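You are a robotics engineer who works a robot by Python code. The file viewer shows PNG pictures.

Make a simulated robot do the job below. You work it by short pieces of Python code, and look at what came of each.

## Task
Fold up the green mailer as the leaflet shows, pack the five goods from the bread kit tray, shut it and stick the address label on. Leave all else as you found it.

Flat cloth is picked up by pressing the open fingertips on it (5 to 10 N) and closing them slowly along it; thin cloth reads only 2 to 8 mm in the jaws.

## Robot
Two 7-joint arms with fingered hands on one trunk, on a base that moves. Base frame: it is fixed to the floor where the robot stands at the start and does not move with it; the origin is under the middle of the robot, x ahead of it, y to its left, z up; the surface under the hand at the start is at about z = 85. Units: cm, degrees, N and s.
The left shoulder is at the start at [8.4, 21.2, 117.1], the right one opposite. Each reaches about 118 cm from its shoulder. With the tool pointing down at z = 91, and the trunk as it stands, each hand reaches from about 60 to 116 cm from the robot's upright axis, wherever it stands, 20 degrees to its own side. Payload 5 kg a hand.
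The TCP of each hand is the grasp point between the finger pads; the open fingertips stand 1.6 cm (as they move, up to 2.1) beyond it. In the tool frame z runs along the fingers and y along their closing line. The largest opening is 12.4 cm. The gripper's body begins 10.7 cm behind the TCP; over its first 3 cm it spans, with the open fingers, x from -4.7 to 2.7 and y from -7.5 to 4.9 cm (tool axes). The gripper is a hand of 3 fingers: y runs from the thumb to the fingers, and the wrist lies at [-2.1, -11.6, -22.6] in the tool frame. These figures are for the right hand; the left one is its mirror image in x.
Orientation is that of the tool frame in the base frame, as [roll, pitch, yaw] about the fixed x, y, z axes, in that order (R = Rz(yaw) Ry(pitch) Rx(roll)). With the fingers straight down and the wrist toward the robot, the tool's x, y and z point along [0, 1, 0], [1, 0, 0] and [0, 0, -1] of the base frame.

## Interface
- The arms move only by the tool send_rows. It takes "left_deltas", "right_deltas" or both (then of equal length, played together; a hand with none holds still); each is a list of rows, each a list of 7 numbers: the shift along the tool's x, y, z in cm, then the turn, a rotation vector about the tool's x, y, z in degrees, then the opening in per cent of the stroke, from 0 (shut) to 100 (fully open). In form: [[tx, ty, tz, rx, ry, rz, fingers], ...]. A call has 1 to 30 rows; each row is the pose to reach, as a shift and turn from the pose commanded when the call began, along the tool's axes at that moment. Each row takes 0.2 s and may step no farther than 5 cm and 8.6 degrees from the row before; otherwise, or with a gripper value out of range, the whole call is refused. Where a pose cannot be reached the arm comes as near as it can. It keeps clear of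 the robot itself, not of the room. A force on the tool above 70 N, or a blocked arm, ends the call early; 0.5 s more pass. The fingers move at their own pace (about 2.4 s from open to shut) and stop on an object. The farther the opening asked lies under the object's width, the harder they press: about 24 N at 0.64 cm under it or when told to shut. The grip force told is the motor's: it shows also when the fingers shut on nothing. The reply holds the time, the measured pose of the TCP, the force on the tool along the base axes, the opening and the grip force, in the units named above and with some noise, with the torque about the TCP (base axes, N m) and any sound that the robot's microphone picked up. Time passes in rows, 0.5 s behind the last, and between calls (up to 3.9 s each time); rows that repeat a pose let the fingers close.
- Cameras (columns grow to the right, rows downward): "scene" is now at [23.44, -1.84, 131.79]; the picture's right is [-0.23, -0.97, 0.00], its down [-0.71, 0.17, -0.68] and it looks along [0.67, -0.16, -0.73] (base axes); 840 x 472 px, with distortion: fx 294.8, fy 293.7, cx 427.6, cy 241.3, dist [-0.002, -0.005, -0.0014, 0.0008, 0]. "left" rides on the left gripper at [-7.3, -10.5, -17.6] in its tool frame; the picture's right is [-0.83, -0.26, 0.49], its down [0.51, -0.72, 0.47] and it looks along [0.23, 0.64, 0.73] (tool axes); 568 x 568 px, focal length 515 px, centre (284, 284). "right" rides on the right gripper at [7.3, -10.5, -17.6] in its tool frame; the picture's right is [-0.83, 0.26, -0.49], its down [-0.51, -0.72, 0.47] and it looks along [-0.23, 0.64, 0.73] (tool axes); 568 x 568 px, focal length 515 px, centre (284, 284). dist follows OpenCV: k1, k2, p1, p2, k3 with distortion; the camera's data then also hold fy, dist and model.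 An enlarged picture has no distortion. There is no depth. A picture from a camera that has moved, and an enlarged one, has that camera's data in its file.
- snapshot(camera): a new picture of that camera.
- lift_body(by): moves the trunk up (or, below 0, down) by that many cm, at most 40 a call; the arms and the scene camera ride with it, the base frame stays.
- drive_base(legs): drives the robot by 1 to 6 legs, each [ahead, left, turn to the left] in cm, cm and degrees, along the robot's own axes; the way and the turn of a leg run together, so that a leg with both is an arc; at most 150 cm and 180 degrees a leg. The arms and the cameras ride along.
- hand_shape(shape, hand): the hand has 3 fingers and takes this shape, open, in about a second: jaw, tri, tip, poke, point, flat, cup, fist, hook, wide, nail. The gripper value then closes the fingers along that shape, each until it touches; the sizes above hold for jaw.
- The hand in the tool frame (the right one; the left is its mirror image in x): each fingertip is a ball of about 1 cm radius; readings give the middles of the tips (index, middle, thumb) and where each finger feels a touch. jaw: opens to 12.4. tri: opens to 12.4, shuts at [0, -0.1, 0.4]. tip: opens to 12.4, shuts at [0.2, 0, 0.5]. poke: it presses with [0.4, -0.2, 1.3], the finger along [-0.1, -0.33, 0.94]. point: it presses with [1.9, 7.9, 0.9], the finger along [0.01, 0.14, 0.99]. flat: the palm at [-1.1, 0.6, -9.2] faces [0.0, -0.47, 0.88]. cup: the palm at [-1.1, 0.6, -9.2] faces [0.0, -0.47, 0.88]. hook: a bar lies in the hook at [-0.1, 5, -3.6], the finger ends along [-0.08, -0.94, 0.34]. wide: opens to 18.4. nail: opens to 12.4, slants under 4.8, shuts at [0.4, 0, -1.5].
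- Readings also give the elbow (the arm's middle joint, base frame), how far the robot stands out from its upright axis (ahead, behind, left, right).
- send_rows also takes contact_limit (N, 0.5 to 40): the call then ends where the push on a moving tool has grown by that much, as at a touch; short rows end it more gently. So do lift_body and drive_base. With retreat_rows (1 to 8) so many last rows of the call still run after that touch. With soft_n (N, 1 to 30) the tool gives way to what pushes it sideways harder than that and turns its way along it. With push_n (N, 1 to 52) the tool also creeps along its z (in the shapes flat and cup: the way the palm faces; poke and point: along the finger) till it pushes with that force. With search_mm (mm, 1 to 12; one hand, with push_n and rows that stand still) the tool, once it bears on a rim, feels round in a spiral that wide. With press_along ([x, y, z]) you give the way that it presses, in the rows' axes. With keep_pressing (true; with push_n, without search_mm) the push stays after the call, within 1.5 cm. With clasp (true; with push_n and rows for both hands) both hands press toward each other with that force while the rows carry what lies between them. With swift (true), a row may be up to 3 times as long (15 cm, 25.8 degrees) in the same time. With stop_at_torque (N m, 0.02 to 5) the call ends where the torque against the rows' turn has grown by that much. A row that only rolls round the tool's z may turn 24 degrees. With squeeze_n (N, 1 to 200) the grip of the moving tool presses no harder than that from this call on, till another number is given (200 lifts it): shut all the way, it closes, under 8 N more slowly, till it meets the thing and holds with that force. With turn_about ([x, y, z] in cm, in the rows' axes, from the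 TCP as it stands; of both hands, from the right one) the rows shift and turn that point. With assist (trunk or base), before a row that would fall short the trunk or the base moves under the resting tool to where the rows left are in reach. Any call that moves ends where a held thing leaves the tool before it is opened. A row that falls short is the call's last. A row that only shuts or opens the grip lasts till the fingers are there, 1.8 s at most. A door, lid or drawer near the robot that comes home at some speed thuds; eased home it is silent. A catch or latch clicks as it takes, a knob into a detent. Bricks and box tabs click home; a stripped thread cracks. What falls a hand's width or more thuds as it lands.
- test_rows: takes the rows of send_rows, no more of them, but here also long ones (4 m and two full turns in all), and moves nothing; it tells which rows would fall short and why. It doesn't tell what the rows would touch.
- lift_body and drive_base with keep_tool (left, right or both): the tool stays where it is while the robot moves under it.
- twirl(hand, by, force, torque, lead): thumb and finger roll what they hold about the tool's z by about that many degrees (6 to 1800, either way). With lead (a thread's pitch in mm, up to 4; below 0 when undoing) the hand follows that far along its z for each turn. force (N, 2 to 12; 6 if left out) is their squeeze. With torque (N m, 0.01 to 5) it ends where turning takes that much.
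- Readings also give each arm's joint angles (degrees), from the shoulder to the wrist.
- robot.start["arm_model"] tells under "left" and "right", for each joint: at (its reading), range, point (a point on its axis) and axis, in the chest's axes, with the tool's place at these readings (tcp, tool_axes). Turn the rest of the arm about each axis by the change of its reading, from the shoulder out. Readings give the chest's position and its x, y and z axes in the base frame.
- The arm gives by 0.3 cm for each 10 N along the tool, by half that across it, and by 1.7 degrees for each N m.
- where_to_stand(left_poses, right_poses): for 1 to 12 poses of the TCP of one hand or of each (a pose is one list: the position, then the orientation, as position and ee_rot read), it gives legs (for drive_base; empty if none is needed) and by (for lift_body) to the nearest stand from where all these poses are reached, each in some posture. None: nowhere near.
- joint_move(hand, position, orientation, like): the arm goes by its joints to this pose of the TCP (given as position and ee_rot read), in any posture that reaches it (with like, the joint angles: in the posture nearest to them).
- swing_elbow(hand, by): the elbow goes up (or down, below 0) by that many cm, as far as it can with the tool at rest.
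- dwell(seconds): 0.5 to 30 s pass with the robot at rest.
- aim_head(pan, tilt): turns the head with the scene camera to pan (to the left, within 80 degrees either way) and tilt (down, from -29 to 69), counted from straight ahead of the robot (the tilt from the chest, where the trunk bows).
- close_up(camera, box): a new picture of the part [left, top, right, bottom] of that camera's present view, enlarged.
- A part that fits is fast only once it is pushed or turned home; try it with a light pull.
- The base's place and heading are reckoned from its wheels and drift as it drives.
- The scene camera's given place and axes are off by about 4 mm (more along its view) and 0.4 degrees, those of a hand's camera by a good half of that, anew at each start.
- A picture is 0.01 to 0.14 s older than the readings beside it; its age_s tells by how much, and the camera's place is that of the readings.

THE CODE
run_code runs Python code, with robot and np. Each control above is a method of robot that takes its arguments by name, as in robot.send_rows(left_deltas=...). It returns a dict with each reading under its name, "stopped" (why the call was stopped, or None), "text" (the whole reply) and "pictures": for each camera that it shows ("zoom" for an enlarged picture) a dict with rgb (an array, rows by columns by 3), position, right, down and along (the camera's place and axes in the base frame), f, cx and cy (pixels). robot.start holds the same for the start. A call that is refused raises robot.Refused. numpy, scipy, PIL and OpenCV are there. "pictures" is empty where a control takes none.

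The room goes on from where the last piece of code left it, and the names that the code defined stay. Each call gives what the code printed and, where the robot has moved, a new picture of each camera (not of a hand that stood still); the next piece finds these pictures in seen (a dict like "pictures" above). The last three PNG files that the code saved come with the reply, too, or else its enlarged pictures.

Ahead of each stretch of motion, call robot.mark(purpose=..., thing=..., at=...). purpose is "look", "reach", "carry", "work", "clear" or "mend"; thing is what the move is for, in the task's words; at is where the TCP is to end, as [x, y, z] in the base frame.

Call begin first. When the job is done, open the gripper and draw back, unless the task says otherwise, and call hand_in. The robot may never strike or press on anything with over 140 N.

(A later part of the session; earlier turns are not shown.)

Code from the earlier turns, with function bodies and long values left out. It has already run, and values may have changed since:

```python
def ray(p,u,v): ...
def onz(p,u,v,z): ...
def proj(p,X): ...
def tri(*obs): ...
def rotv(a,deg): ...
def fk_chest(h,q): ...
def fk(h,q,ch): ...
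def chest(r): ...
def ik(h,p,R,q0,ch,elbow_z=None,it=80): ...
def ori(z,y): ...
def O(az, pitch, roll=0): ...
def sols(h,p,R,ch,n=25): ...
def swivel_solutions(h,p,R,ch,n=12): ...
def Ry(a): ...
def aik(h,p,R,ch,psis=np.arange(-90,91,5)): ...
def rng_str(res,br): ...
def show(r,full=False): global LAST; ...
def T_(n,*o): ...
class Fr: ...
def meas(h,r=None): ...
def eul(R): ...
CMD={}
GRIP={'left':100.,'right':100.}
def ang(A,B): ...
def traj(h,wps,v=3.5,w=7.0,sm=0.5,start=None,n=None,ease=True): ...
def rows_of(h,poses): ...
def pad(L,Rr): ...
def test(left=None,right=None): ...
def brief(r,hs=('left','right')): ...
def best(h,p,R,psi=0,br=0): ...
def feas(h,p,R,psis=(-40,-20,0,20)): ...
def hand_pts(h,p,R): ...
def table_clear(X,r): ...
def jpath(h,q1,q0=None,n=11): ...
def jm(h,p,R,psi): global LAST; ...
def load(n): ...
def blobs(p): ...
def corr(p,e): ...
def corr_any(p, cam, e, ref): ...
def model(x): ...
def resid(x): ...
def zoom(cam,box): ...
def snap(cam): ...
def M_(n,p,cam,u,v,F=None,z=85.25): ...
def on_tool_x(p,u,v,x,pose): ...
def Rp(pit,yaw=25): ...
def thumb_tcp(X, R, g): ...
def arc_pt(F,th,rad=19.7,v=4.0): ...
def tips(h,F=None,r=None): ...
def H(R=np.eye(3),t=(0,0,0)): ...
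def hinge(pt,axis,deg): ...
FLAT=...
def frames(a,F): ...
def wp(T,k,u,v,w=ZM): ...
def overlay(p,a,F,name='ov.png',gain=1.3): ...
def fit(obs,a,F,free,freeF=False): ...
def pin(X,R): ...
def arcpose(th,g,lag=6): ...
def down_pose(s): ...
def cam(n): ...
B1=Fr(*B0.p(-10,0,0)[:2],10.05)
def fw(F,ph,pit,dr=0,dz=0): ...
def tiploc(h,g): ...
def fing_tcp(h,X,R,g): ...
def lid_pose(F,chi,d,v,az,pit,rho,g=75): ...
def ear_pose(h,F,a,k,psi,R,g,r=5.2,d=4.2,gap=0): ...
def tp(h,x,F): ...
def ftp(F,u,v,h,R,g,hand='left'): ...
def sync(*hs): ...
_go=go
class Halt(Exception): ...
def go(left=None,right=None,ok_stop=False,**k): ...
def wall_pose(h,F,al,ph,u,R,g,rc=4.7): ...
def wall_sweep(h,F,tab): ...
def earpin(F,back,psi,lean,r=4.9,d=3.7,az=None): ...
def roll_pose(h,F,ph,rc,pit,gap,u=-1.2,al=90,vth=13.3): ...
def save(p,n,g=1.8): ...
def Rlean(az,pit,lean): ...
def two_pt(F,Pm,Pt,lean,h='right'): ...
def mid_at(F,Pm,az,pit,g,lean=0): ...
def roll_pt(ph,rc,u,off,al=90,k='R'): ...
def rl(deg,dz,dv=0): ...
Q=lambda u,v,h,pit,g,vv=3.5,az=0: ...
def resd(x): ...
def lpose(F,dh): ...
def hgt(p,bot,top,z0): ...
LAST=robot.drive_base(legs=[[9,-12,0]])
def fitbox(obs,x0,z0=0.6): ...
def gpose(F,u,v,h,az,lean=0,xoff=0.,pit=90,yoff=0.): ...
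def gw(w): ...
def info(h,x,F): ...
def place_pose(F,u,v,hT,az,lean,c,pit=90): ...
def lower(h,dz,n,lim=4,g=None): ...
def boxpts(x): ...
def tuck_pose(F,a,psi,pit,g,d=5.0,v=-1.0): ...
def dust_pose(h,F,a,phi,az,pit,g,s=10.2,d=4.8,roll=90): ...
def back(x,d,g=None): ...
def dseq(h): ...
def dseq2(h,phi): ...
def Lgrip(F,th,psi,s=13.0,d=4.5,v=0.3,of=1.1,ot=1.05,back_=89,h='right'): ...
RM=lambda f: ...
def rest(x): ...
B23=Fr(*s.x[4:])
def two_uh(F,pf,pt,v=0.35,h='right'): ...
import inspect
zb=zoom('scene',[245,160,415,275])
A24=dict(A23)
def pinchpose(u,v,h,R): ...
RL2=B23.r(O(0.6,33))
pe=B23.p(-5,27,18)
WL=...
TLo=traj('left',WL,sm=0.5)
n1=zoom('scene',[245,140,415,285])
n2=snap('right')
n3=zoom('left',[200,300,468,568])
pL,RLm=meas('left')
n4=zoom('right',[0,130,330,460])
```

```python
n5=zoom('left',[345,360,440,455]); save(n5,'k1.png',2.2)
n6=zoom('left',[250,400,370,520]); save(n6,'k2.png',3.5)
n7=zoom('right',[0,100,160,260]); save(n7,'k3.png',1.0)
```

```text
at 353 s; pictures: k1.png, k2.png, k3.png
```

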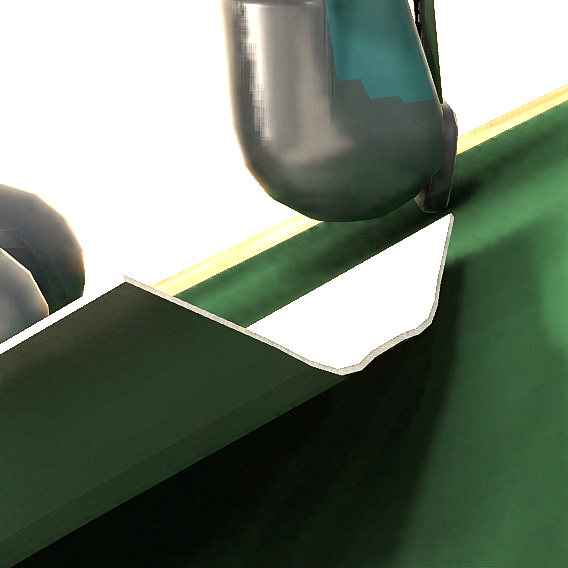

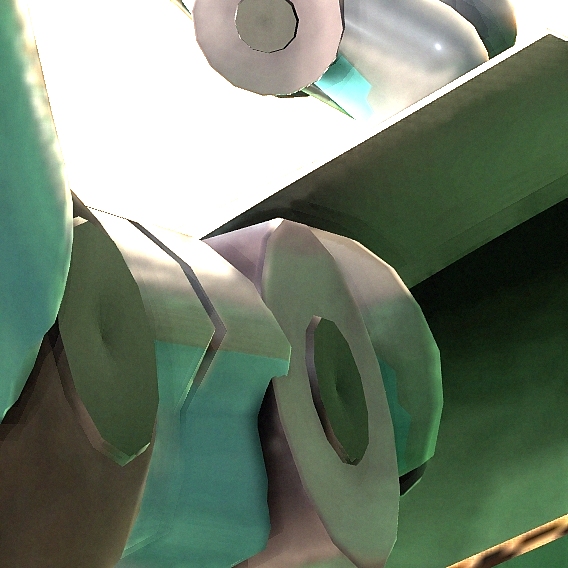

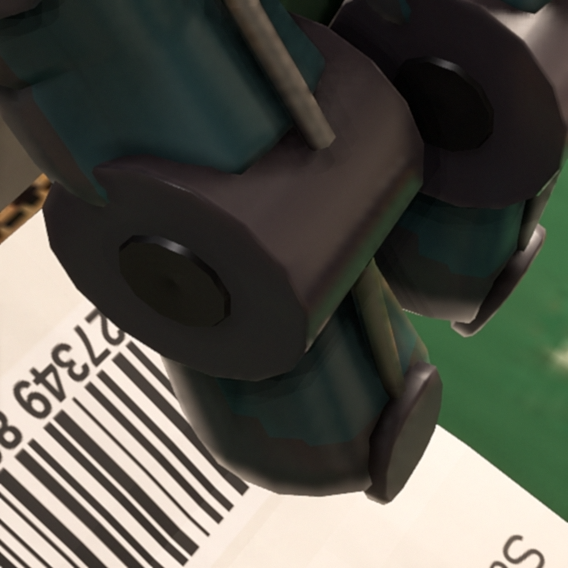

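```python
P0=np.array([[-7.88,12.16],[-8.04,-12.28],[8.05,12.26],[7.87,-12.45]]); P1=np.array([[-9.73,12.78],[-10.67,-11.91],[5.99,12.24],[4.9,-12.61]])
def rigid(P0,P1):
    c0,c1=P0.mean(0),P1.mean(0); a,b=P0-c0,P1-c1
    th=np.arctan2((a[:,0]*b[:,1]-a[:,1]*b[:,0]).sum(),(a*b).sum()); Rm=np.array([[np.cos(th),-np.sin(th)],[np.sin(th),np.cos(th)]])
    return c1-Rm@c0,np.degrees(th),(a@Rm.T-b)
t,th,res=rigid(P0,P1); print(t,th,res.round(2))
o=B23.p(t[0],t[1],0); B25=Fr(o[0],o[1],B23.yaw+th); BX=B25; print(B25)
A24.update(tuck=90,lid=91)
overlay(n1,A24,B25,'k1.png',1.4); overlay(n2,A24,B25,'k2.png',1.2)
for nm,x in [('far-right',(0.87,-4.89,7.64)),('far-left',(1.15,2.73,7.45)),('kink2',(-2.83,-4.75,7.62)),('near-right',(-9.95,-4.25,9.99))]: print(nm,B25.inv(B23.p(*x)).round(2))
print('left tcp',B25.inv(meas('left')[0]).round(2),B25.inv(CMD['left'][0]).round(2),GRIP,tips('left',B25).round(2))
print('right',B25.inv(meas('right')[0]).round(2),B25.inv(CMD['right'][0]).round(2))
print([round(x[2],1) for x in TLo],[B23.inv(x[0]).round(1) for x in TLo[:9]])
print('box front corners to table edge',[(B1.inv(B25.p(-8.1,s*12.2,0))[0]+3.85).round(1) for s in (1,-1)])
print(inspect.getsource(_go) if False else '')
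```

```text
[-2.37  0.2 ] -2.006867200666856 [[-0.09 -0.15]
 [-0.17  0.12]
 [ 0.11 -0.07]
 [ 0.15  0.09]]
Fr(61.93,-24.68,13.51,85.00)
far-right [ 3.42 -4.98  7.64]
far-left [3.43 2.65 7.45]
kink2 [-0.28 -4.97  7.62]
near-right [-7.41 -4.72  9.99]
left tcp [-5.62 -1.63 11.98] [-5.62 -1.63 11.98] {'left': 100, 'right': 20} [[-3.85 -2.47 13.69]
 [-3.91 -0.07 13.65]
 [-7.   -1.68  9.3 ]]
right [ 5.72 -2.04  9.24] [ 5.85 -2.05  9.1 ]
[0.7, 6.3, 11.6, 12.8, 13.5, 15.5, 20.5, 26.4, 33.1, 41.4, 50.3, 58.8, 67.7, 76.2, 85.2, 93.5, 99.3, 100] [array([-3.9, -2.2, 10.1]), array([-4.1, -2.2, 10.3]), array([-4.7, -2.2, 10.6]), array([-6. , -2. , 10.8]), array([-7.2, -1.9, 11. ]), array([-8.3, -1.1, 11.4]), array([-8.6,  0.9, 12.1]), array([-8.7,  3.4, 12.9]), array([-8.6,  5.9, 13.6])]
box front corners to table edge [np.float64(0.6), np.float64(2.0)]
at 353 s; pictures: k1.png, k2.png
```

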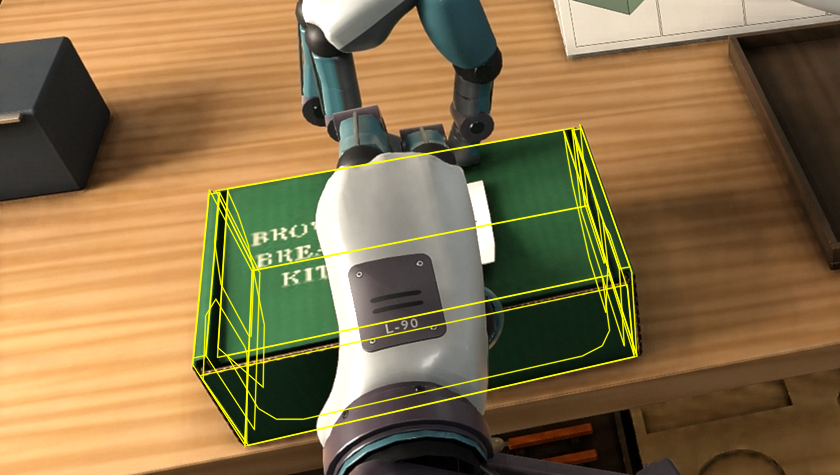

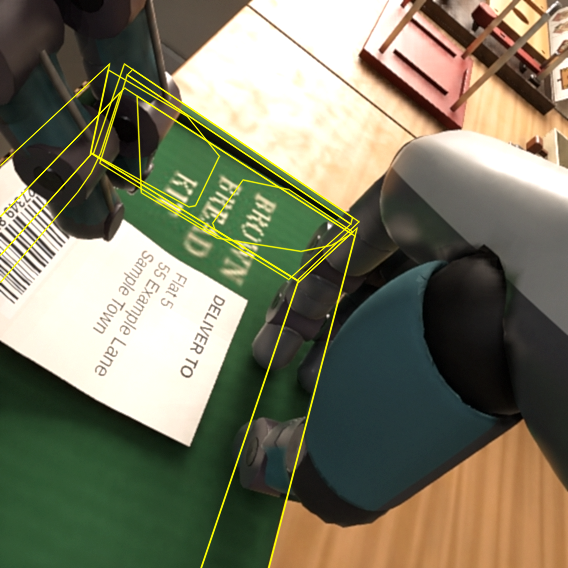

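```python
GRIP['left']=26.4
pl0,Rl0=CMD['left']; d=B25.p(2.2,-0.82,0.5)-B25.p(0,0,0)
TL=traj('left',[(pl0+d,Rl0,26.4)],v=0.7,sm=0.5)
TL=[(pl0,Rl0,26.4)]*2+TL
RR3=B25.r(O(90,89.5))
TR=traj('right',[(B25.p(5.8,-2.05,11.2),RR3,20),(B25.p(4.2,-2.05,11.8),RR3,20)],v=1.2,sm=0.5)
if test(TL,TR):
    robot.mark(purpose='mend',thing='address label back to its place on the lid',at=[float(x) for x in pl0+d])
    r=go(TL,TR)
    o1=zoom('scene',[245,140,415,285]); overlay(o1,A24,B25,'k1.png',1.4)
    o2=snap('right'); save(o2,'k2.png',1.1)
    o3=zoom('left',[290,350,450,510]); save(o3,'k3.png',2.2)
```

```text
TEST 8 rows: every row is in reach
left fingertips at the last pose, as now bent (base frame): [[61.2, -28.2, 99.2], [60.6, -25.9, 99.2], [57.6, -28.3, 94.2]]
right fingertips at the last pose, as now bent (base frame): [[65.2, -23.8, 95.9], [67.5, -23.2, 96.0], [66.9, -27.8, 96.1]]
  * left joints allow a turn about the tool's z of: [320.0, -120.0]
  * right joints allow a turn about the tool's z of: [220.0, -130.0]
 left: box [-3.25 -2.35 12.31] F [1.02 0.37 0.  ] T [0.02 0.03 0.01] w 3.42 gf 0.0 err 0.26 0.1
    q [44.4, 13.8, -35.5, 133.0, -43.8, -64.1, 43.9] elbow [7.75, -10.29, 72.49]
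    left_fingertips [[-0.96, 2.58, 0.54], [1.44, 2.63, 0.49], [-0.01, -2.91, 0.28]]
    left_touch [None, None, [0.13, -1.95, 0.12]]
 right: box [ 4.21 -2.01 11.58] F [ 0.   -0.41  0.3 ] T [-0.02  0.01 -0.03] w 2.55 gf 0.1 err 0.22 0.1
    q [109.5, 25.5, -69.5, 83.5, 100.8, -74.6, -40.2] elbow [49.04, -73.36, 109.62]
    right_fingertips [[0.81, 2.1, 0.55], [-1.45, 2.09, 0.4], [-0.04, -2.39, 0.43]]
at 356 s; pictures: scene, right, left, k1.png, k2.png, k3.png
```

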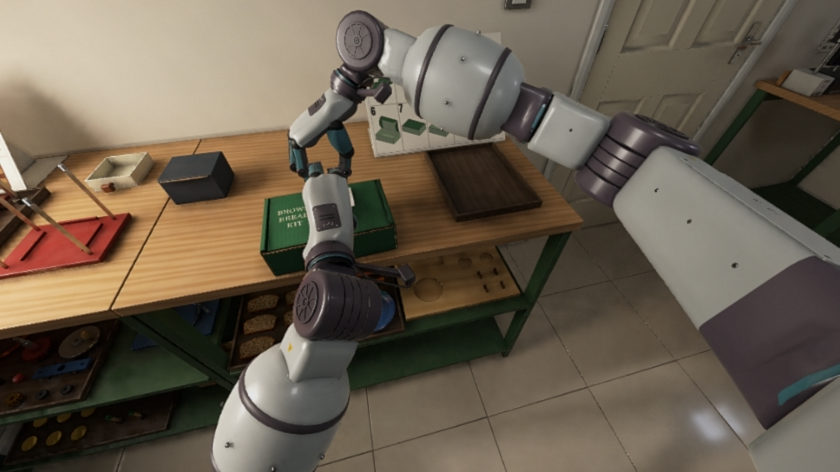

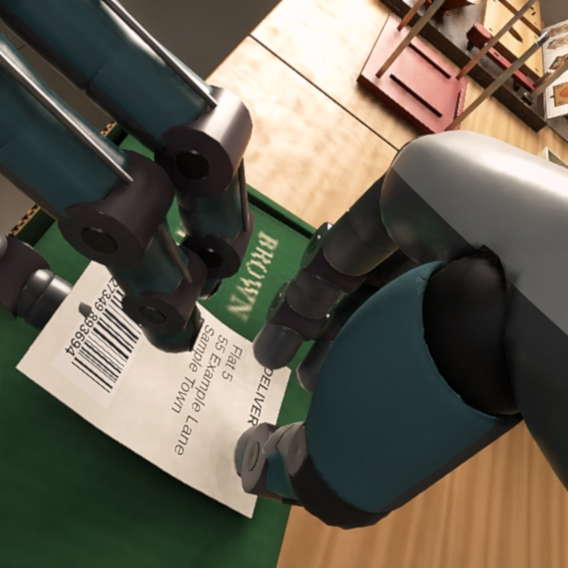

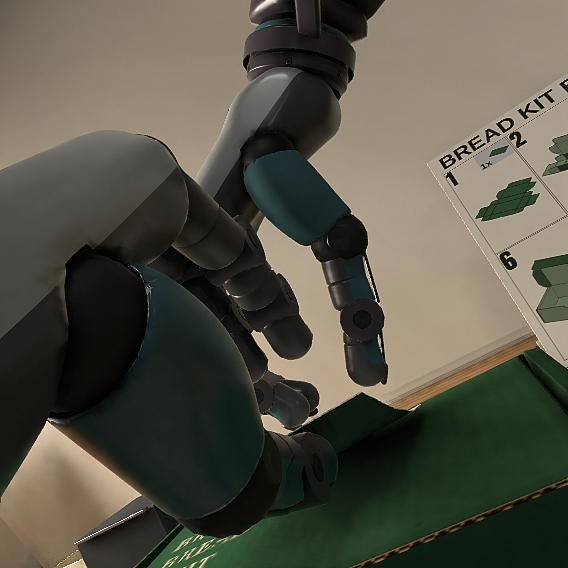

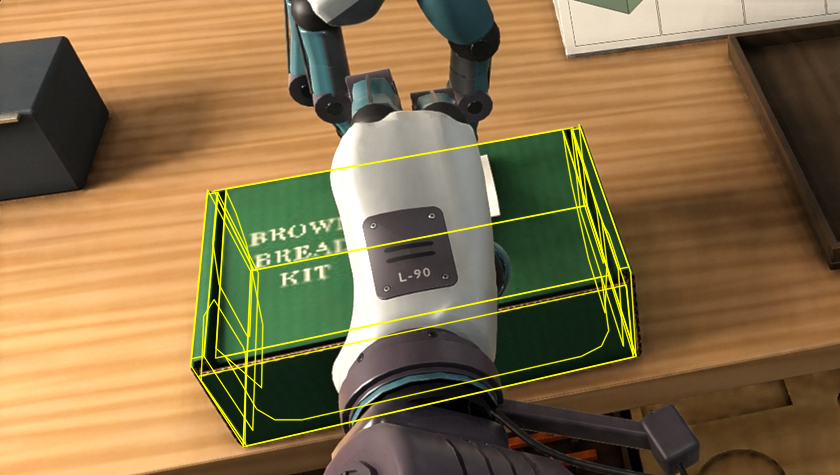

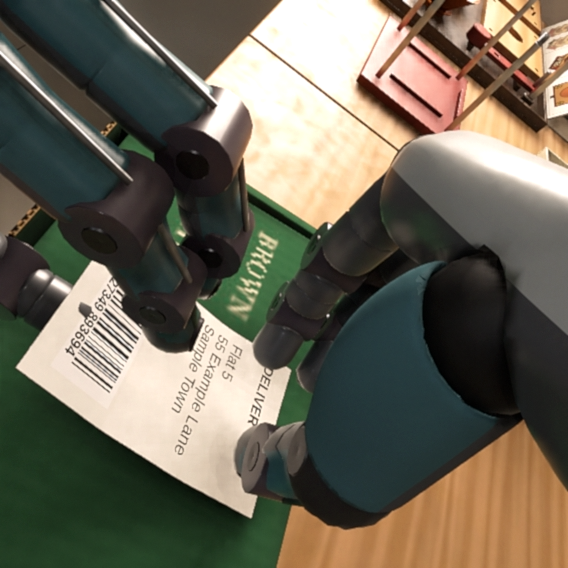

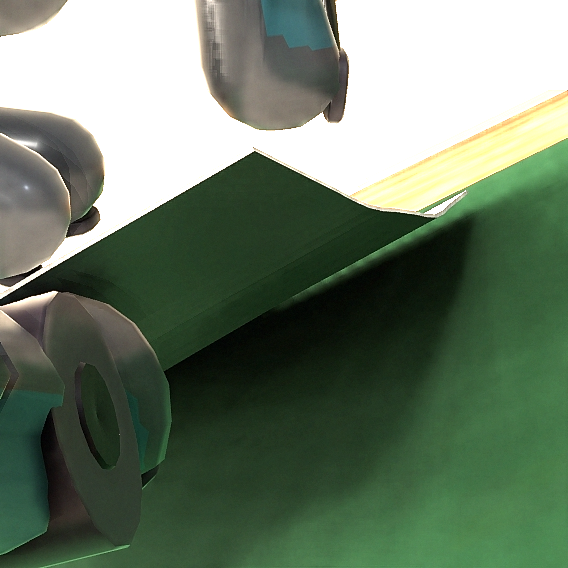

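```python
pL,RLm=meas('left')
for nm,ob in [('far-right',[(o3,466,193),(o2,251,517),(o1,488,155)]),('kink2',[(o3,435,215),(o2,160,476)]),('kink1',[(o3,368,206),(o2,84,428)]),('near-right',[(o3,254,150),(o2,16,367)])]:
    X,e=tri(*ob); print(nm,B25.inv(X).round(2),np.round(e,2),'tool',(RLm.T@(X-pL)).round(2))
print('far-left',B25.inv(onz(o2,291,371,85+7.7)), 'spot',B25.inv(onz(o2,85,308,85+10.4)),tips('left',B25).round(2))
o4=zoom('right',[20,240,150,370]); save(o4,'k2.png',1.0)
```

```text
far-right [ 6.14 -5.73  7.68] [0.07 0.11 0.05] tool [-3.68  1.2  10.3 ]
kink2 [ 1.66 -5.97  8.46] [0.03 0.03] tool [-3.76 -0.61  6.12]
kink1 [-1.83 -5.95  9.57] [0.04 0.04] tool [-3.63 -1.6   2.59]
near-right [-4.76 -5.74 11.12] [0.12 0.12] tool [-3.32 -1.91 -0.7 ]
far-left [5.97 1.78 7.7 ] spot [-4.08 -2.13 10.4 ] [[-1.35 -3.24 14.17]
 [-1.45 -0.84 14.23]
 [-4.61 -2.42  9.72]]
at 356 s; pictures: k2.png
```

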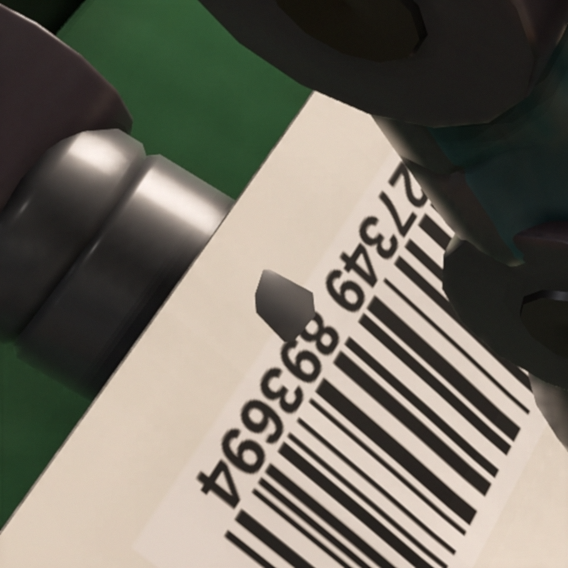

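```python
pl0,Rl0=CMD['left']; d=B25.p(-0.5,0,-0.5)-B25.p(0,0,0)
TL=traj('left',[(pl0+d,Rl0,26.4)],v=0.4,sm=0.3)
TR=traj('right',[(B25.p(3.4,-2.0,10.5),RR3,20),(B25.p(3.2,-2.0,9.6),RR3,20)],v=0.6,sm=0.4)
if test(TL,TR):
    robot.mark(purpose='work',thing='press the address label on',at=[float(x) for x in B25.p(3.2,-2,9.1)])
    r=go(TL,TR,quiet=True)
    p,R=CMD['right']
    r=go(None,[(p,R,20)]*7,push_n=12,keep_pressing=True)
    o1=zoom('scene',[245,140,415,285]); overlay(o1,A24,B25,'k1.png',1.4)
    o2=snap('right'); save(o2,'k2.png',1.1)
    o3=zoom('left',[290,350,450,510]); save(o3,'k3.png',2.2)
```

```text
TEST 6 rows: every row is in reach
left fingertips at the last pose, as now bent (base frame): [[60.7, -28.3, 98.7], [60.1, -26.0, 98.7], [57.4, -28.3, 94.2]]
right fingertips at the last pose, as now bent (base frame): [[64.2, -24.0, 93.7], [66.5, -23.4, 93.8], [66.1, -28.2, 93.8]]
  * right joints allow a turn about the tool's z of: [200.0, -130.0]
 left: box [-3.97 -2.43 11.9 ] F [ 1.24 -0.4  -0.1 ] T [-0.02 -0.03 -0.03] w 3.33 gf 0.0 err 0.1 0.2
 right: box [ 3.32 -1.99  9.09] F [ 1.62 -1.83 10.8 ] T [-0.37  0.06  0.04] w 2.42 gf 0.0 err 0.0 0.0
    q [107.8, 26.3, -70.5, 85.3, 99.8, -72.9, -40.0] elbow [48.83, -74.49, 108.6]
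    right_mean force [0.94, -0.84, 10.75]
    right_still pressing with 12
    right_fingertips [[0.71, 2.21, 0.53], [-1.45, 2.09, 0.4], [-0.01, -2.26, 0.41]]
    right_touch [None, None, [0.5, -2.75, 1.73]]
at 360 s; pictures: scene, right, left, k1.png, k2.png, k3.png
```

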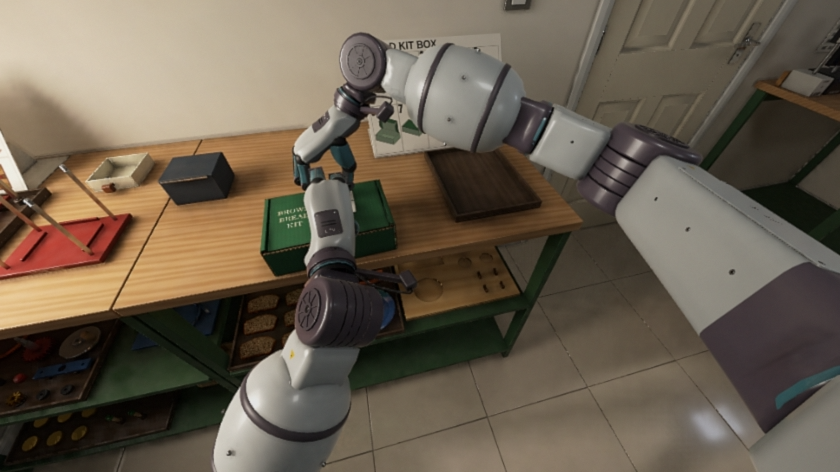

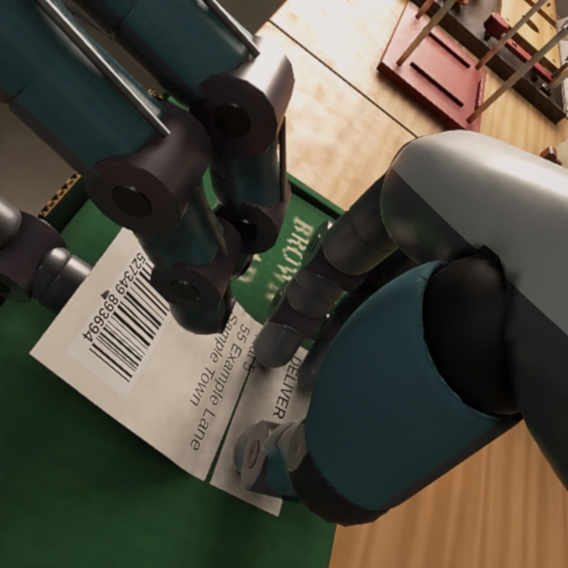

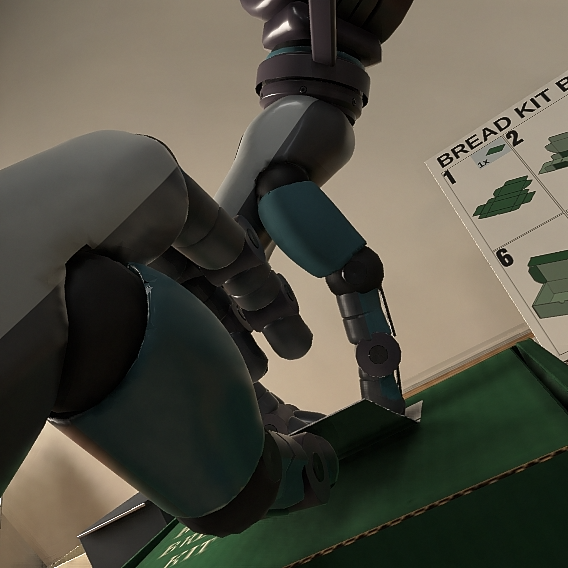

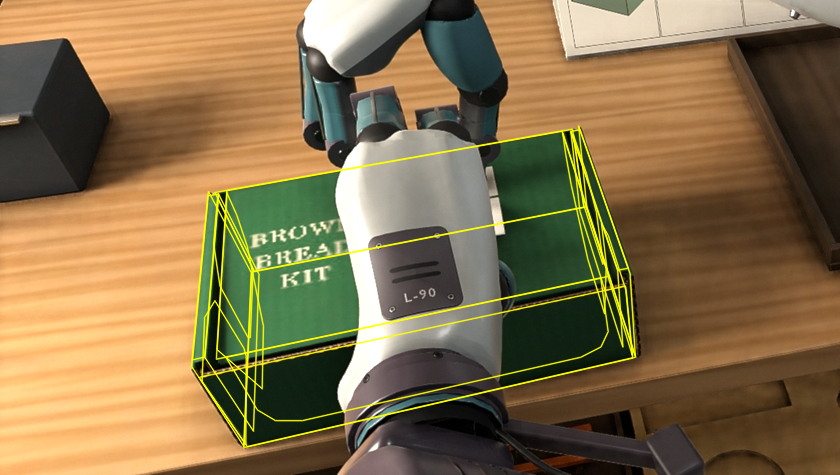

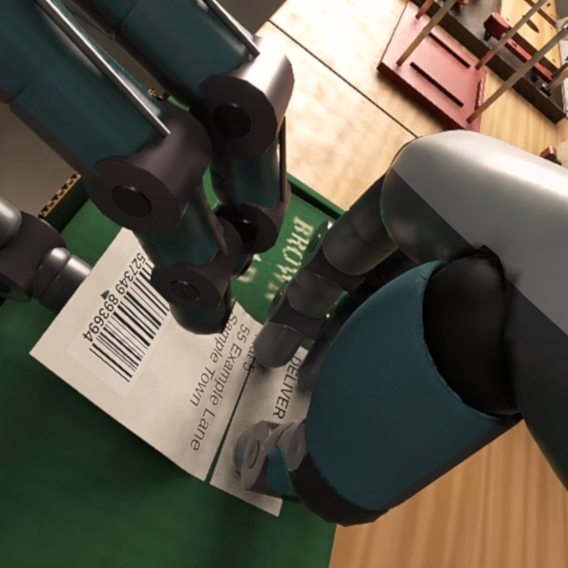

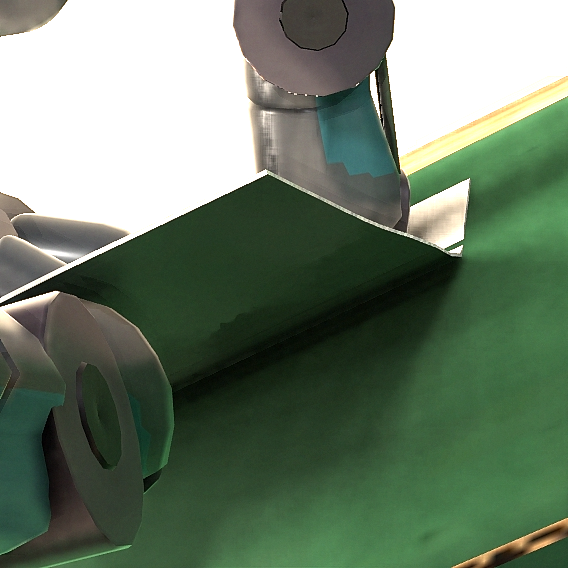

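```python
for nm,ob in [('far-right',[(o3,470,179),(o2,279,516)]),('kink2',[(o3,461,254),(o2,207,481)]),('near-right',[(o3,267,171),(o2,29,353)])]:
    X,e=tri(*ob); print(nm,B25.inv(X).round(2),np.round(e,2))
print(tips('left',B25).round(2))
pl0,Rl0=CMD['left']; U=B25.p(1,0,0)-B25.p(0,0,0)
rows=[(pl0-U*s,Rl0,26.4) for s in (0.2,0.4,0.6,0.8,1.05,1.3,1.6,1.9,2.3,2.7)]
robot.mark(purpose='clear',thing='address label',at=[float(x) for x in rows[-1][0]])
r=go(rows,None,contact_limit=2.5)
o1=zoom('scene',[245,140,415,285]); overlay(o1,A24,B25,'k1.png',1.4)
o2=snap('right'); save(o2,'k2.png',1.1)
o3=zoom('left',[290,350,450,510]); save(o3,'k3.png',2.2)
```

```text
far-right [ 5.35 -5.91  7.38] [0.12 0.12]
kink2 [ 2.16 -5.79  7.12] [0.09 0.09]
near-right [-5.53 -5.8  10.37] [0.12 0.12]
[[-2.07 -3.31 13.77]
 [-2.16 -0.92 13.82]
 [-5.26 -2.48  9.25]]
STOPPED: stopped in row 3 (left hand): the force on the tool changed by as much as was asked; the commanded pose now lies on the row's line, as far along as the tool got
  * left joints allow a turn about the tool's z of: [330.0, -120.0]
  * stopped in row 3 (left hand): the force on the tool changed by as much as was asked; the commanded pose now lies on the row's line, as far along as the tool got
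 left: box [-4.18 -2.5  11.81] F [0.21 0.88 0.2 ] T [ 0.01 -0.04 -0.01] w 3.42 gf 0.0 err 0.0 0.0
    q [43.0, 13.8, -35.8, 133.3, -45.0, -63.5, 44.4] elbow [6.51, -10.49, 71.95]
    left_fingertips [[-0.96, 2.58, 0.54], [1.44, 2.63, 0.49], [0.12, -2.92, 0.43]]
    left_touch [None, None, [0.04, -1.87, 0.27]]
 right: box [ 3.32 -1.99  9.09] F [ 0.1  -0.85 10.8 ] T [-0.32  0.04 -0.03] w 2.42 gf 0.1 err 0.0 0.1
at 361 s; pictures: scene, k1.png, k2.png, k3.png
```

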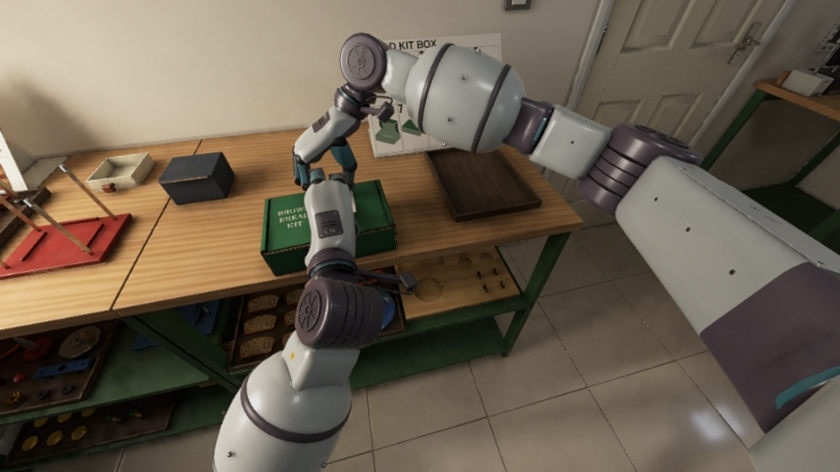

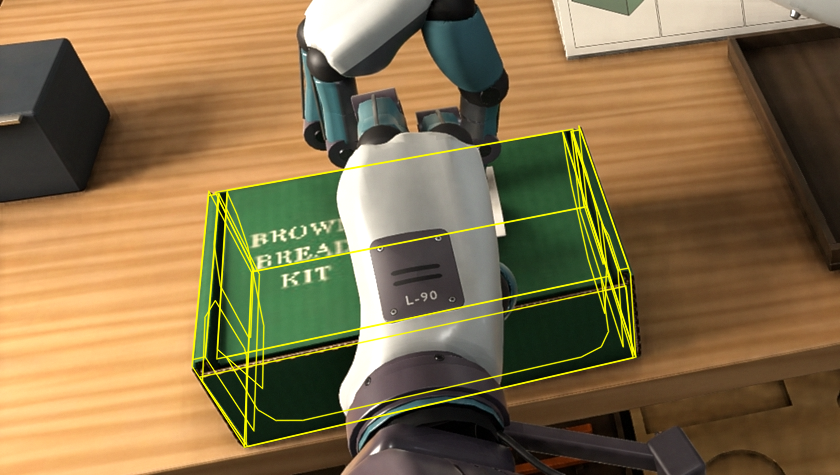

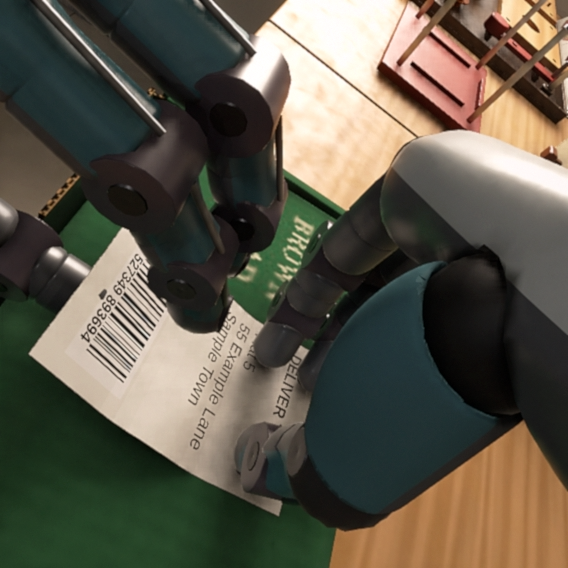

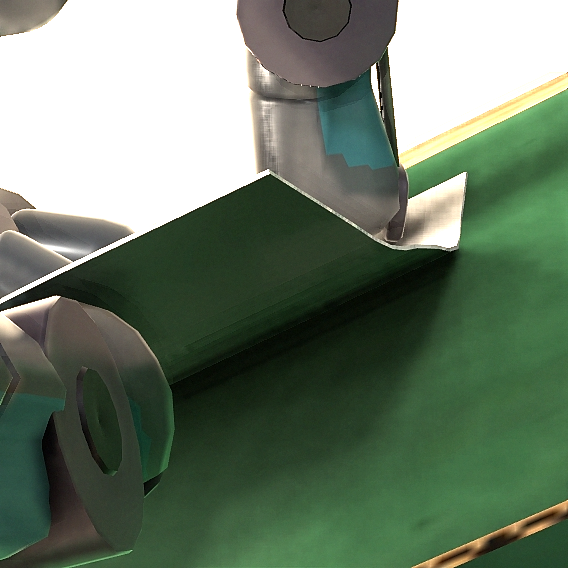

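```python
p,R=CMD['right']
robot.mark(purpose='work',thing='press the address label on',at=[float(x) for x in p])
r=go(None,[(p,R,20)]*5,push_n=22,keep_pressing=True)
pl0,Rl0=CMD['left']
rows=[(pl0-U*s+[0,0,0.08*s],Rl0,26.4) for s in np.r_[np.arange(0.2,1.81,0.2),2.1,2.4,2.8]]
robot.mark(purpose='clear',thing='address label',at=[float(x) for x in rows[-1][0]])
r=go(rows,None,contact_limit=9)
o1=zoom('scene',[245,140,415,285]); overlay(o1,A24,B25,'k1.png',1.4)
o2=snap('right'); save(o2,'k2.png',1.1)
o3=zoom('left',[290,350,450,510]); save(o3,'k3.png',2.2)
```

```text
* right joints allow a turn about the tool's z of: [200.0, -130.0]
 left: box [-4.23 -2.49 11.84] F [ 0.26  0.24 -0.7 ] T [-0.   -0.01  0.  ] w 3.35 gf 0.0 err 0.06 0.3
 right: box [ 3.3  -2.03  9.04] F [ 0.8  -2.25 21.8 ] T [-0.53  0.06  0.03] w 2.46 gf 0.1 err 0.0 0.0
    q [107.8, 26.2, -70.6, 85.2, 99.5, -73.1, -39.9] elbow [48.51, -74.35, 108.34]
    right_mean force [1.64, -2.16, 20.34]
    right_still pressing with 22
    right_fingertips [[0.74, 2.1, 0.5], [-1.45, 2.09, 0.4], [-0.01, -2.33, 0.31]]
    right_touch [[1.34, 2.18, 1.7], None, [0.49, -2.68, 1.65]]
  * left joints allow a turn about the tool's z of: [330.0, -120.0]
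 left: box [-6.69 -2.43 12.  ] F [0.28 0.75 0.4 ] T [0.02 0.03 0.  ] w 3.26 gf 0.0 err 0.3 0.2
    q [40.8, 13.5, -36.6, 136.2, -46.6, -64.4, 43.3] elbow [5.1, -11.13, 71.85]
    left_fingertips [[-0.96, 2.58, 0.54], [1.44, 2.63, 0.49], [-0.02, -2.55, 0.35]]
 right: box [ 3.32 -2.02  9.07] F [ 0.87 -1.96 21.9 ] T [-0.59  0.05  0.05] w 2.41 gf 0.1 err 0.04 0.1
at 366 s; pictures: scene, left, k1.png, k2.png, k3.png
```

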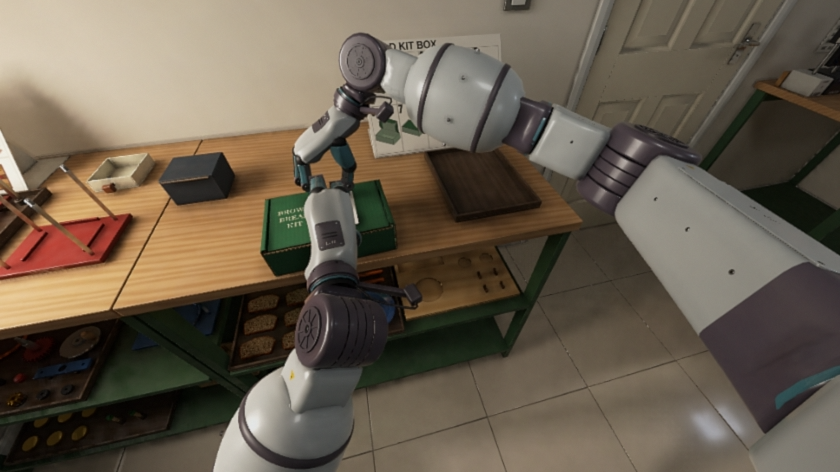

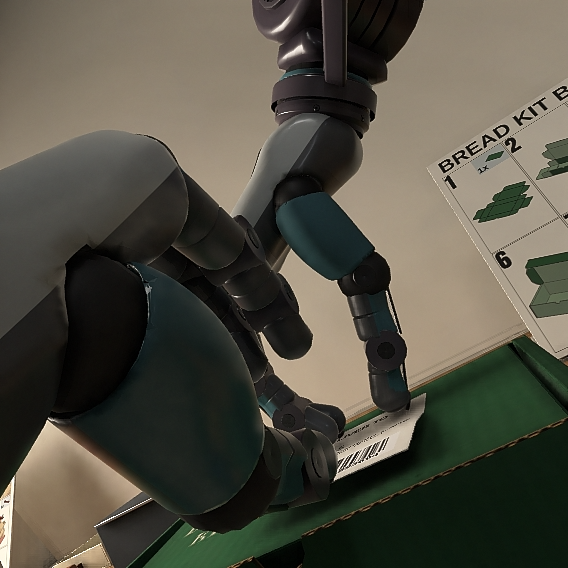

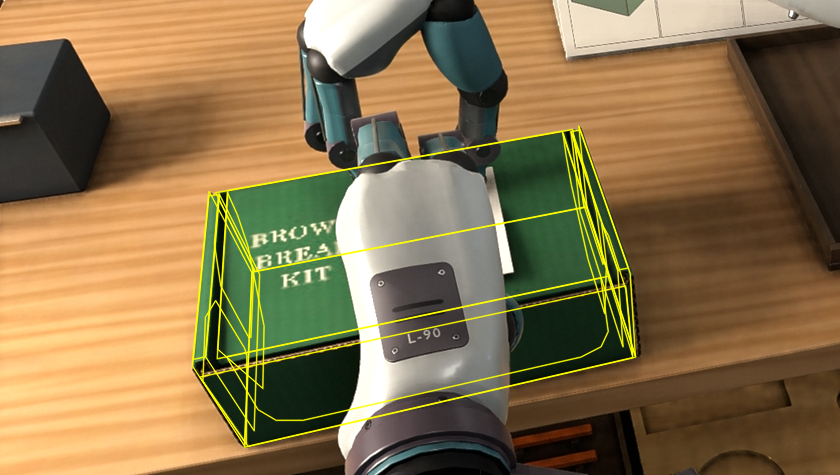

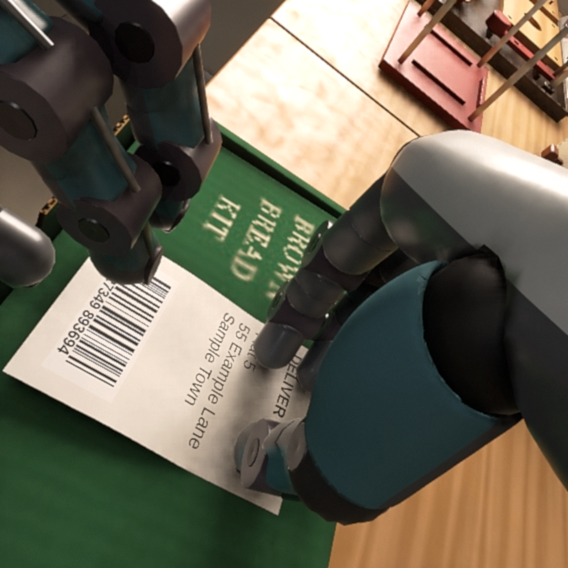

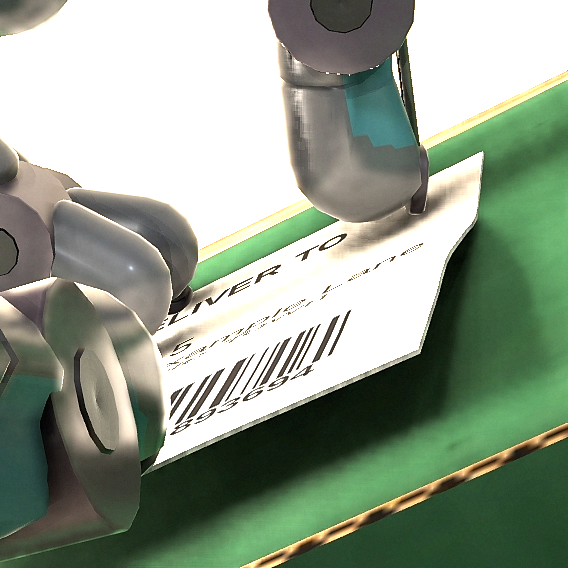

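```python
pe=B25.p(-2,27,18)
TLo=traj('left',[(B25.p(-7.1,4,14.3),B25.r(O(-2,35)),36,2.2),(pe,B25.r(O(-8,38)),100,3)],sm=0.6)
RR4=B25.r(O(90,90.3))
p,R=meas('right'); CMD['right']=(p,R)
TR=traj('right',[(B25.p(3.2,-2.0,10.4),RR4,20),(B25.p(-0.4,-2.0,10.5),RR4,20)],v=1.0,sm=0.5)
TR=[(p,R,20)]*0+TR
if test(TLo,TR):
    robot.mark(purpose='clear',thing='address label',at=[float(x) for x in pe])
    r=go(TLo,TR,ok_stop=True)
    o1=zoom('scene',[245,140,415,285]); save(o1,'k1.png',1.2)
    o2=snap('right'); save(o2,'k2.png',1.0)
```

```text
TEST 14 rows: every row is in reach
left fingertips at the last pose, as now bent (base frame): [[56.1, 0.5, 104.8], [55.8, 2.9, 104.8], [52.7, 1.1, 100.7]]
right fingertips at the last pose, as now bent (base frame): [[60.7, -24.8, 94.0], [62.9, -24.2, 93.9], [62.5, -29.0, 94.0]]
  * left joints allow a turn about the tool's z of: [40.0, -140.0]
  * right joints allow a turn about the tool's z of: [220.0, -140.0]
 left: box [-1.54 26.96 18.28] F [ 0.73 -0.38  0.4 ] T [ 0.05 -0.01  0.01] w 12.13 gf 0.0 err 0.54 0.2
    q [28.5, 55.9, 4.9, 136.2, 8.0, -42.2, 49.9] elbow [-8.23, 17.85, 90.89]
    left_fingertips [[-0.88, 7.03, 0.34], [1.56, 7.09, 0.51], [0.0, -7.24, 0.34]]
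 right: box [-0.43 -2.04  9.4 ] F [-0.3   0.48  0.1 ] T [-0.04 -0.    0.  ] w 2.56 gf 0.1 err 1.1 1.0
    q [106.6, 29.1, -69.8, 92.4, 98.8, -72.0, -35.7] elbow [48.17, -76.8, 107.61]
    right_fingertips [[0.74, 2.12, 0.38], [-1.55, 2.23, 0.51], [0.02, -2.3, 0.42]]
at 370 s; pictures: scene, right, left, k1.png, k2.png
```

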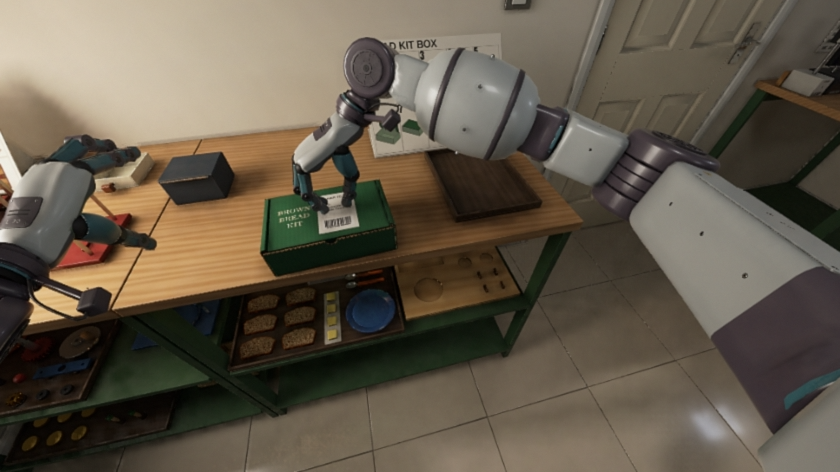

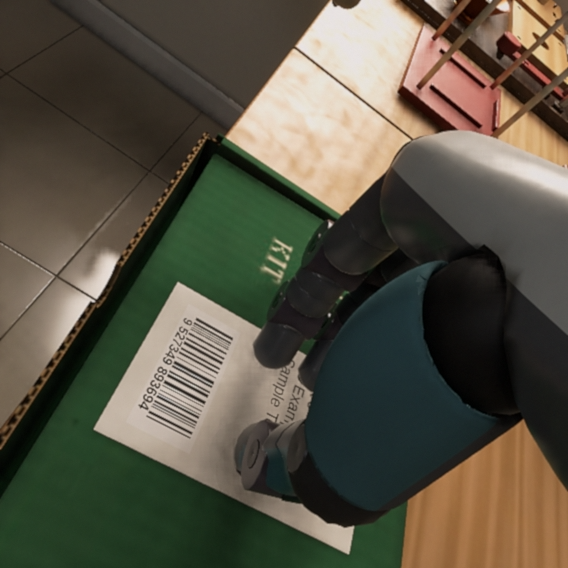

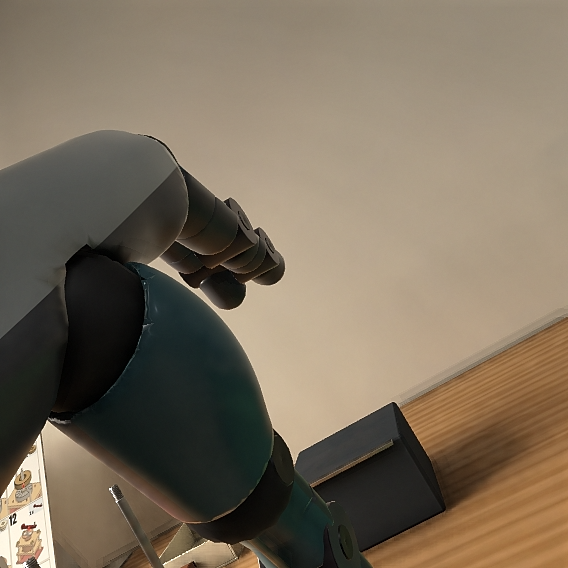

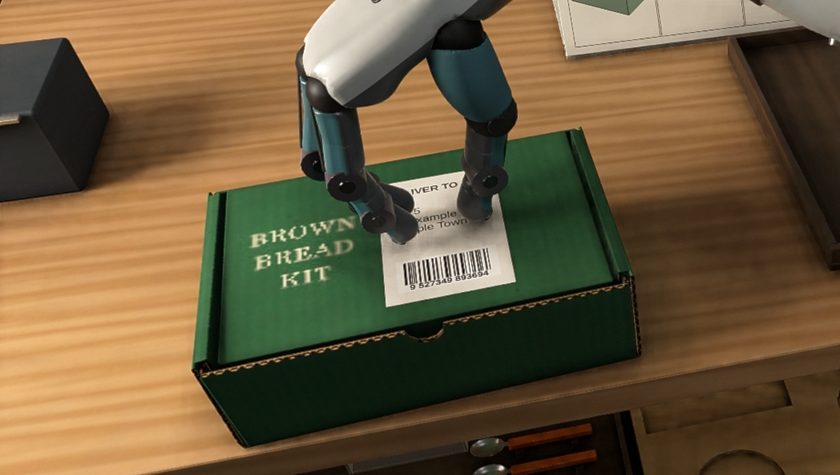

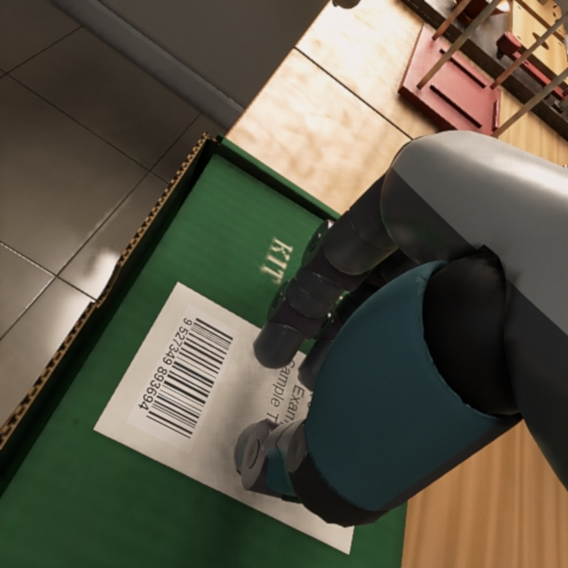

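```python
sync('right','left')
p,R=CMD['right']
robot.mark(purpose='work',thing='press the address label on',at=[float(x) for x in B25.p(-0.4,-2,8.9)])
r=go(None,[(p,R,20)]*8,push_n=16)
print(B25.inv(CMD['right'][0]).round(2))
o2=snap('right'); save(o2,'k2.png',1.0)
```

```text
* right joints allow a turn about the tool's z of: [190.0, -140.0]
 left: box [-1.61 27.07 18.26] F [-0.39 -0.32  0.4 ] T [0.01 0.01 0.  ] w 12.13 gf 0.1 err 0.13 0.3
 right: box [-0.38 -2.01  8.93] F [ 0.5  -1.35 15.1 ] T [-0.43  0.01 -0.01] w 2.48 gf 0.1 err 0.0 0.0
    q [106.3, 29.0, -70.0, 92.3, 98.2, -72.1, -35.8] elbow [47.72, -76.55, 107.44]
    right_mean force [0.34, -0.68, 13.53]
    right_fingertips [[0.74, 2.12, 0.38], [-1.56, 2.21, 0.53], [0.02, -2.3, 0.42]]
    right_touch [None, [-1.98, 1.81, 1.56], [0.52, -2.68, 1.63]]
[-0.38 -2.01  8.93]
at 372 s; pictures: scene, right, k2.png
```

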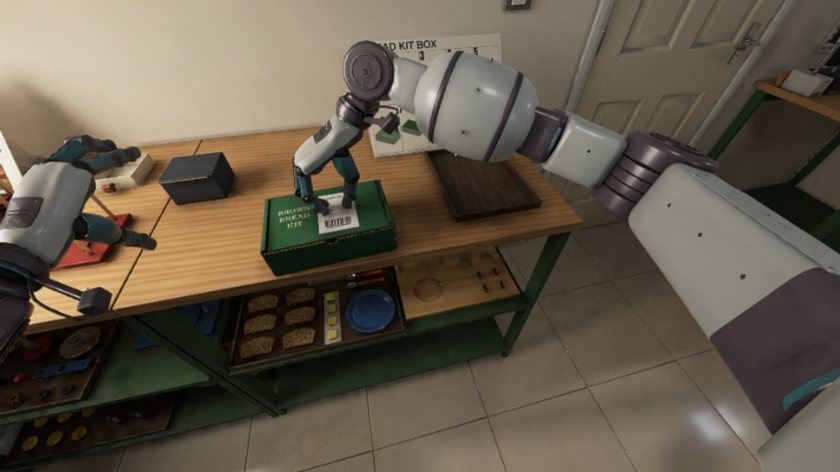

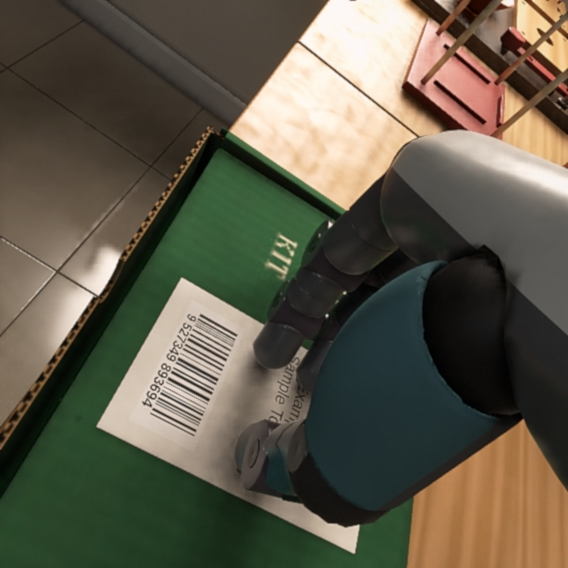

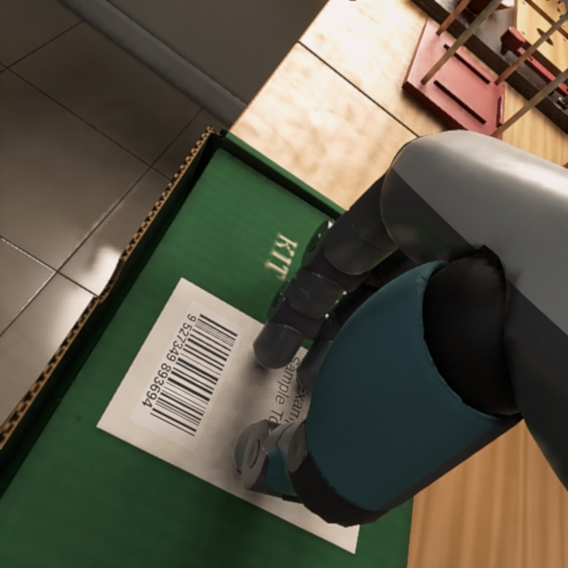

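```python
sync('right'); print(B25.inv(CMD['right'][0]).round(2))
TR=traj('right',[(B25.p(-0.5,-2.0,10.4),RR4,20),(B25.p(-3.8,-2.0,10.4),RR4,20),(B25.p(-4.1,-2.0,9.6),RR4,20)],v=1.2,sm=0.4)
if test(None,TR):
    robot.mark(purpose='work',thing='press the address label on',at=[float(x) for x in B25.p(-4.1,-2,8.8)])
    r=go(None,TR,ok_stop=True)
    sync('right'); p,R=CMD['right']
    if not r['stopped']: r=go(None,[(p,R,20)]*8,push_n=15,ok_stop=True)
    o2=snap('right'); save(o2,'k2.png',1.0)
    o1=zoom('scene',[245,140,415,285]); save(o1,'k1.png',1.2)
```

```text
[-0.39 -1.99  8.48]
TEST 7 rows: every row is in reach
right fingertips at the last pose, as now bent (base frame): [[57.1, -25.7, 93.9], [59.3, -25.1, 93.7], [58.9, -29.8, 93.9]]
  * right joints allow a turn about the tool's z of: [190.0, -150.0]
 left: box [-1.57 27.17 18.27] F [ 0.46 -0.21  0.3 ] T [ 0.02  0.01 -0.04] w 12.13 gf 0.1 err 0.22 0.1
 right: box [-3.96 -1.78  9.43] F [-0.29 -0.34  0.3 ] T [ 0.02 -0.03  0.  ] w 2.48 gf 0.1 err 0.31 0.4
    q [105.8, 30.9, -69.7, 98.7, 96.8, -72.2, -31.0] elbow [47.4, -78.34, 107.26]
    right_fingertips [[0.74, 2.12, 0.38], [-1.49, 2.34, 0.44], [0.02, -2.3, 0.42]]
  * right joints allow a turn about the tool's z of: [190.0, -150.0]
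 left: box [-1.63 27.11 18.35] F [-0.93  0.43  0.7 ] T [ 0.04 -0.02  0.01] w 12.13 gf 0.0 err 0.18 0.1
 right: box [-4.09 -1.79  8.85] F [-1.63  0.08 15.1 ] T [-0.02 -0.16  0.03] w 2.55 gf 0.1 err 0.0 0.0
    q [105.3, 30.9, -69.7, 98.8, 96.3, -71.9, -31.3] elbow [47.28, -78.25, 106.93]
    right_mean force [0.06, 0.17, 12.14]
    right_fingertips [[0.74, 2.12, 0.38], [-1.57, 2.08, 0.47], [-0.01, -2.38, 0.46]]
    right_touch [None, [-1.89, 1.72, 1.5], [0.48, -2.83, 1.66]]
at 376 s; pictures: scene, right, k2.png, k1.png
```

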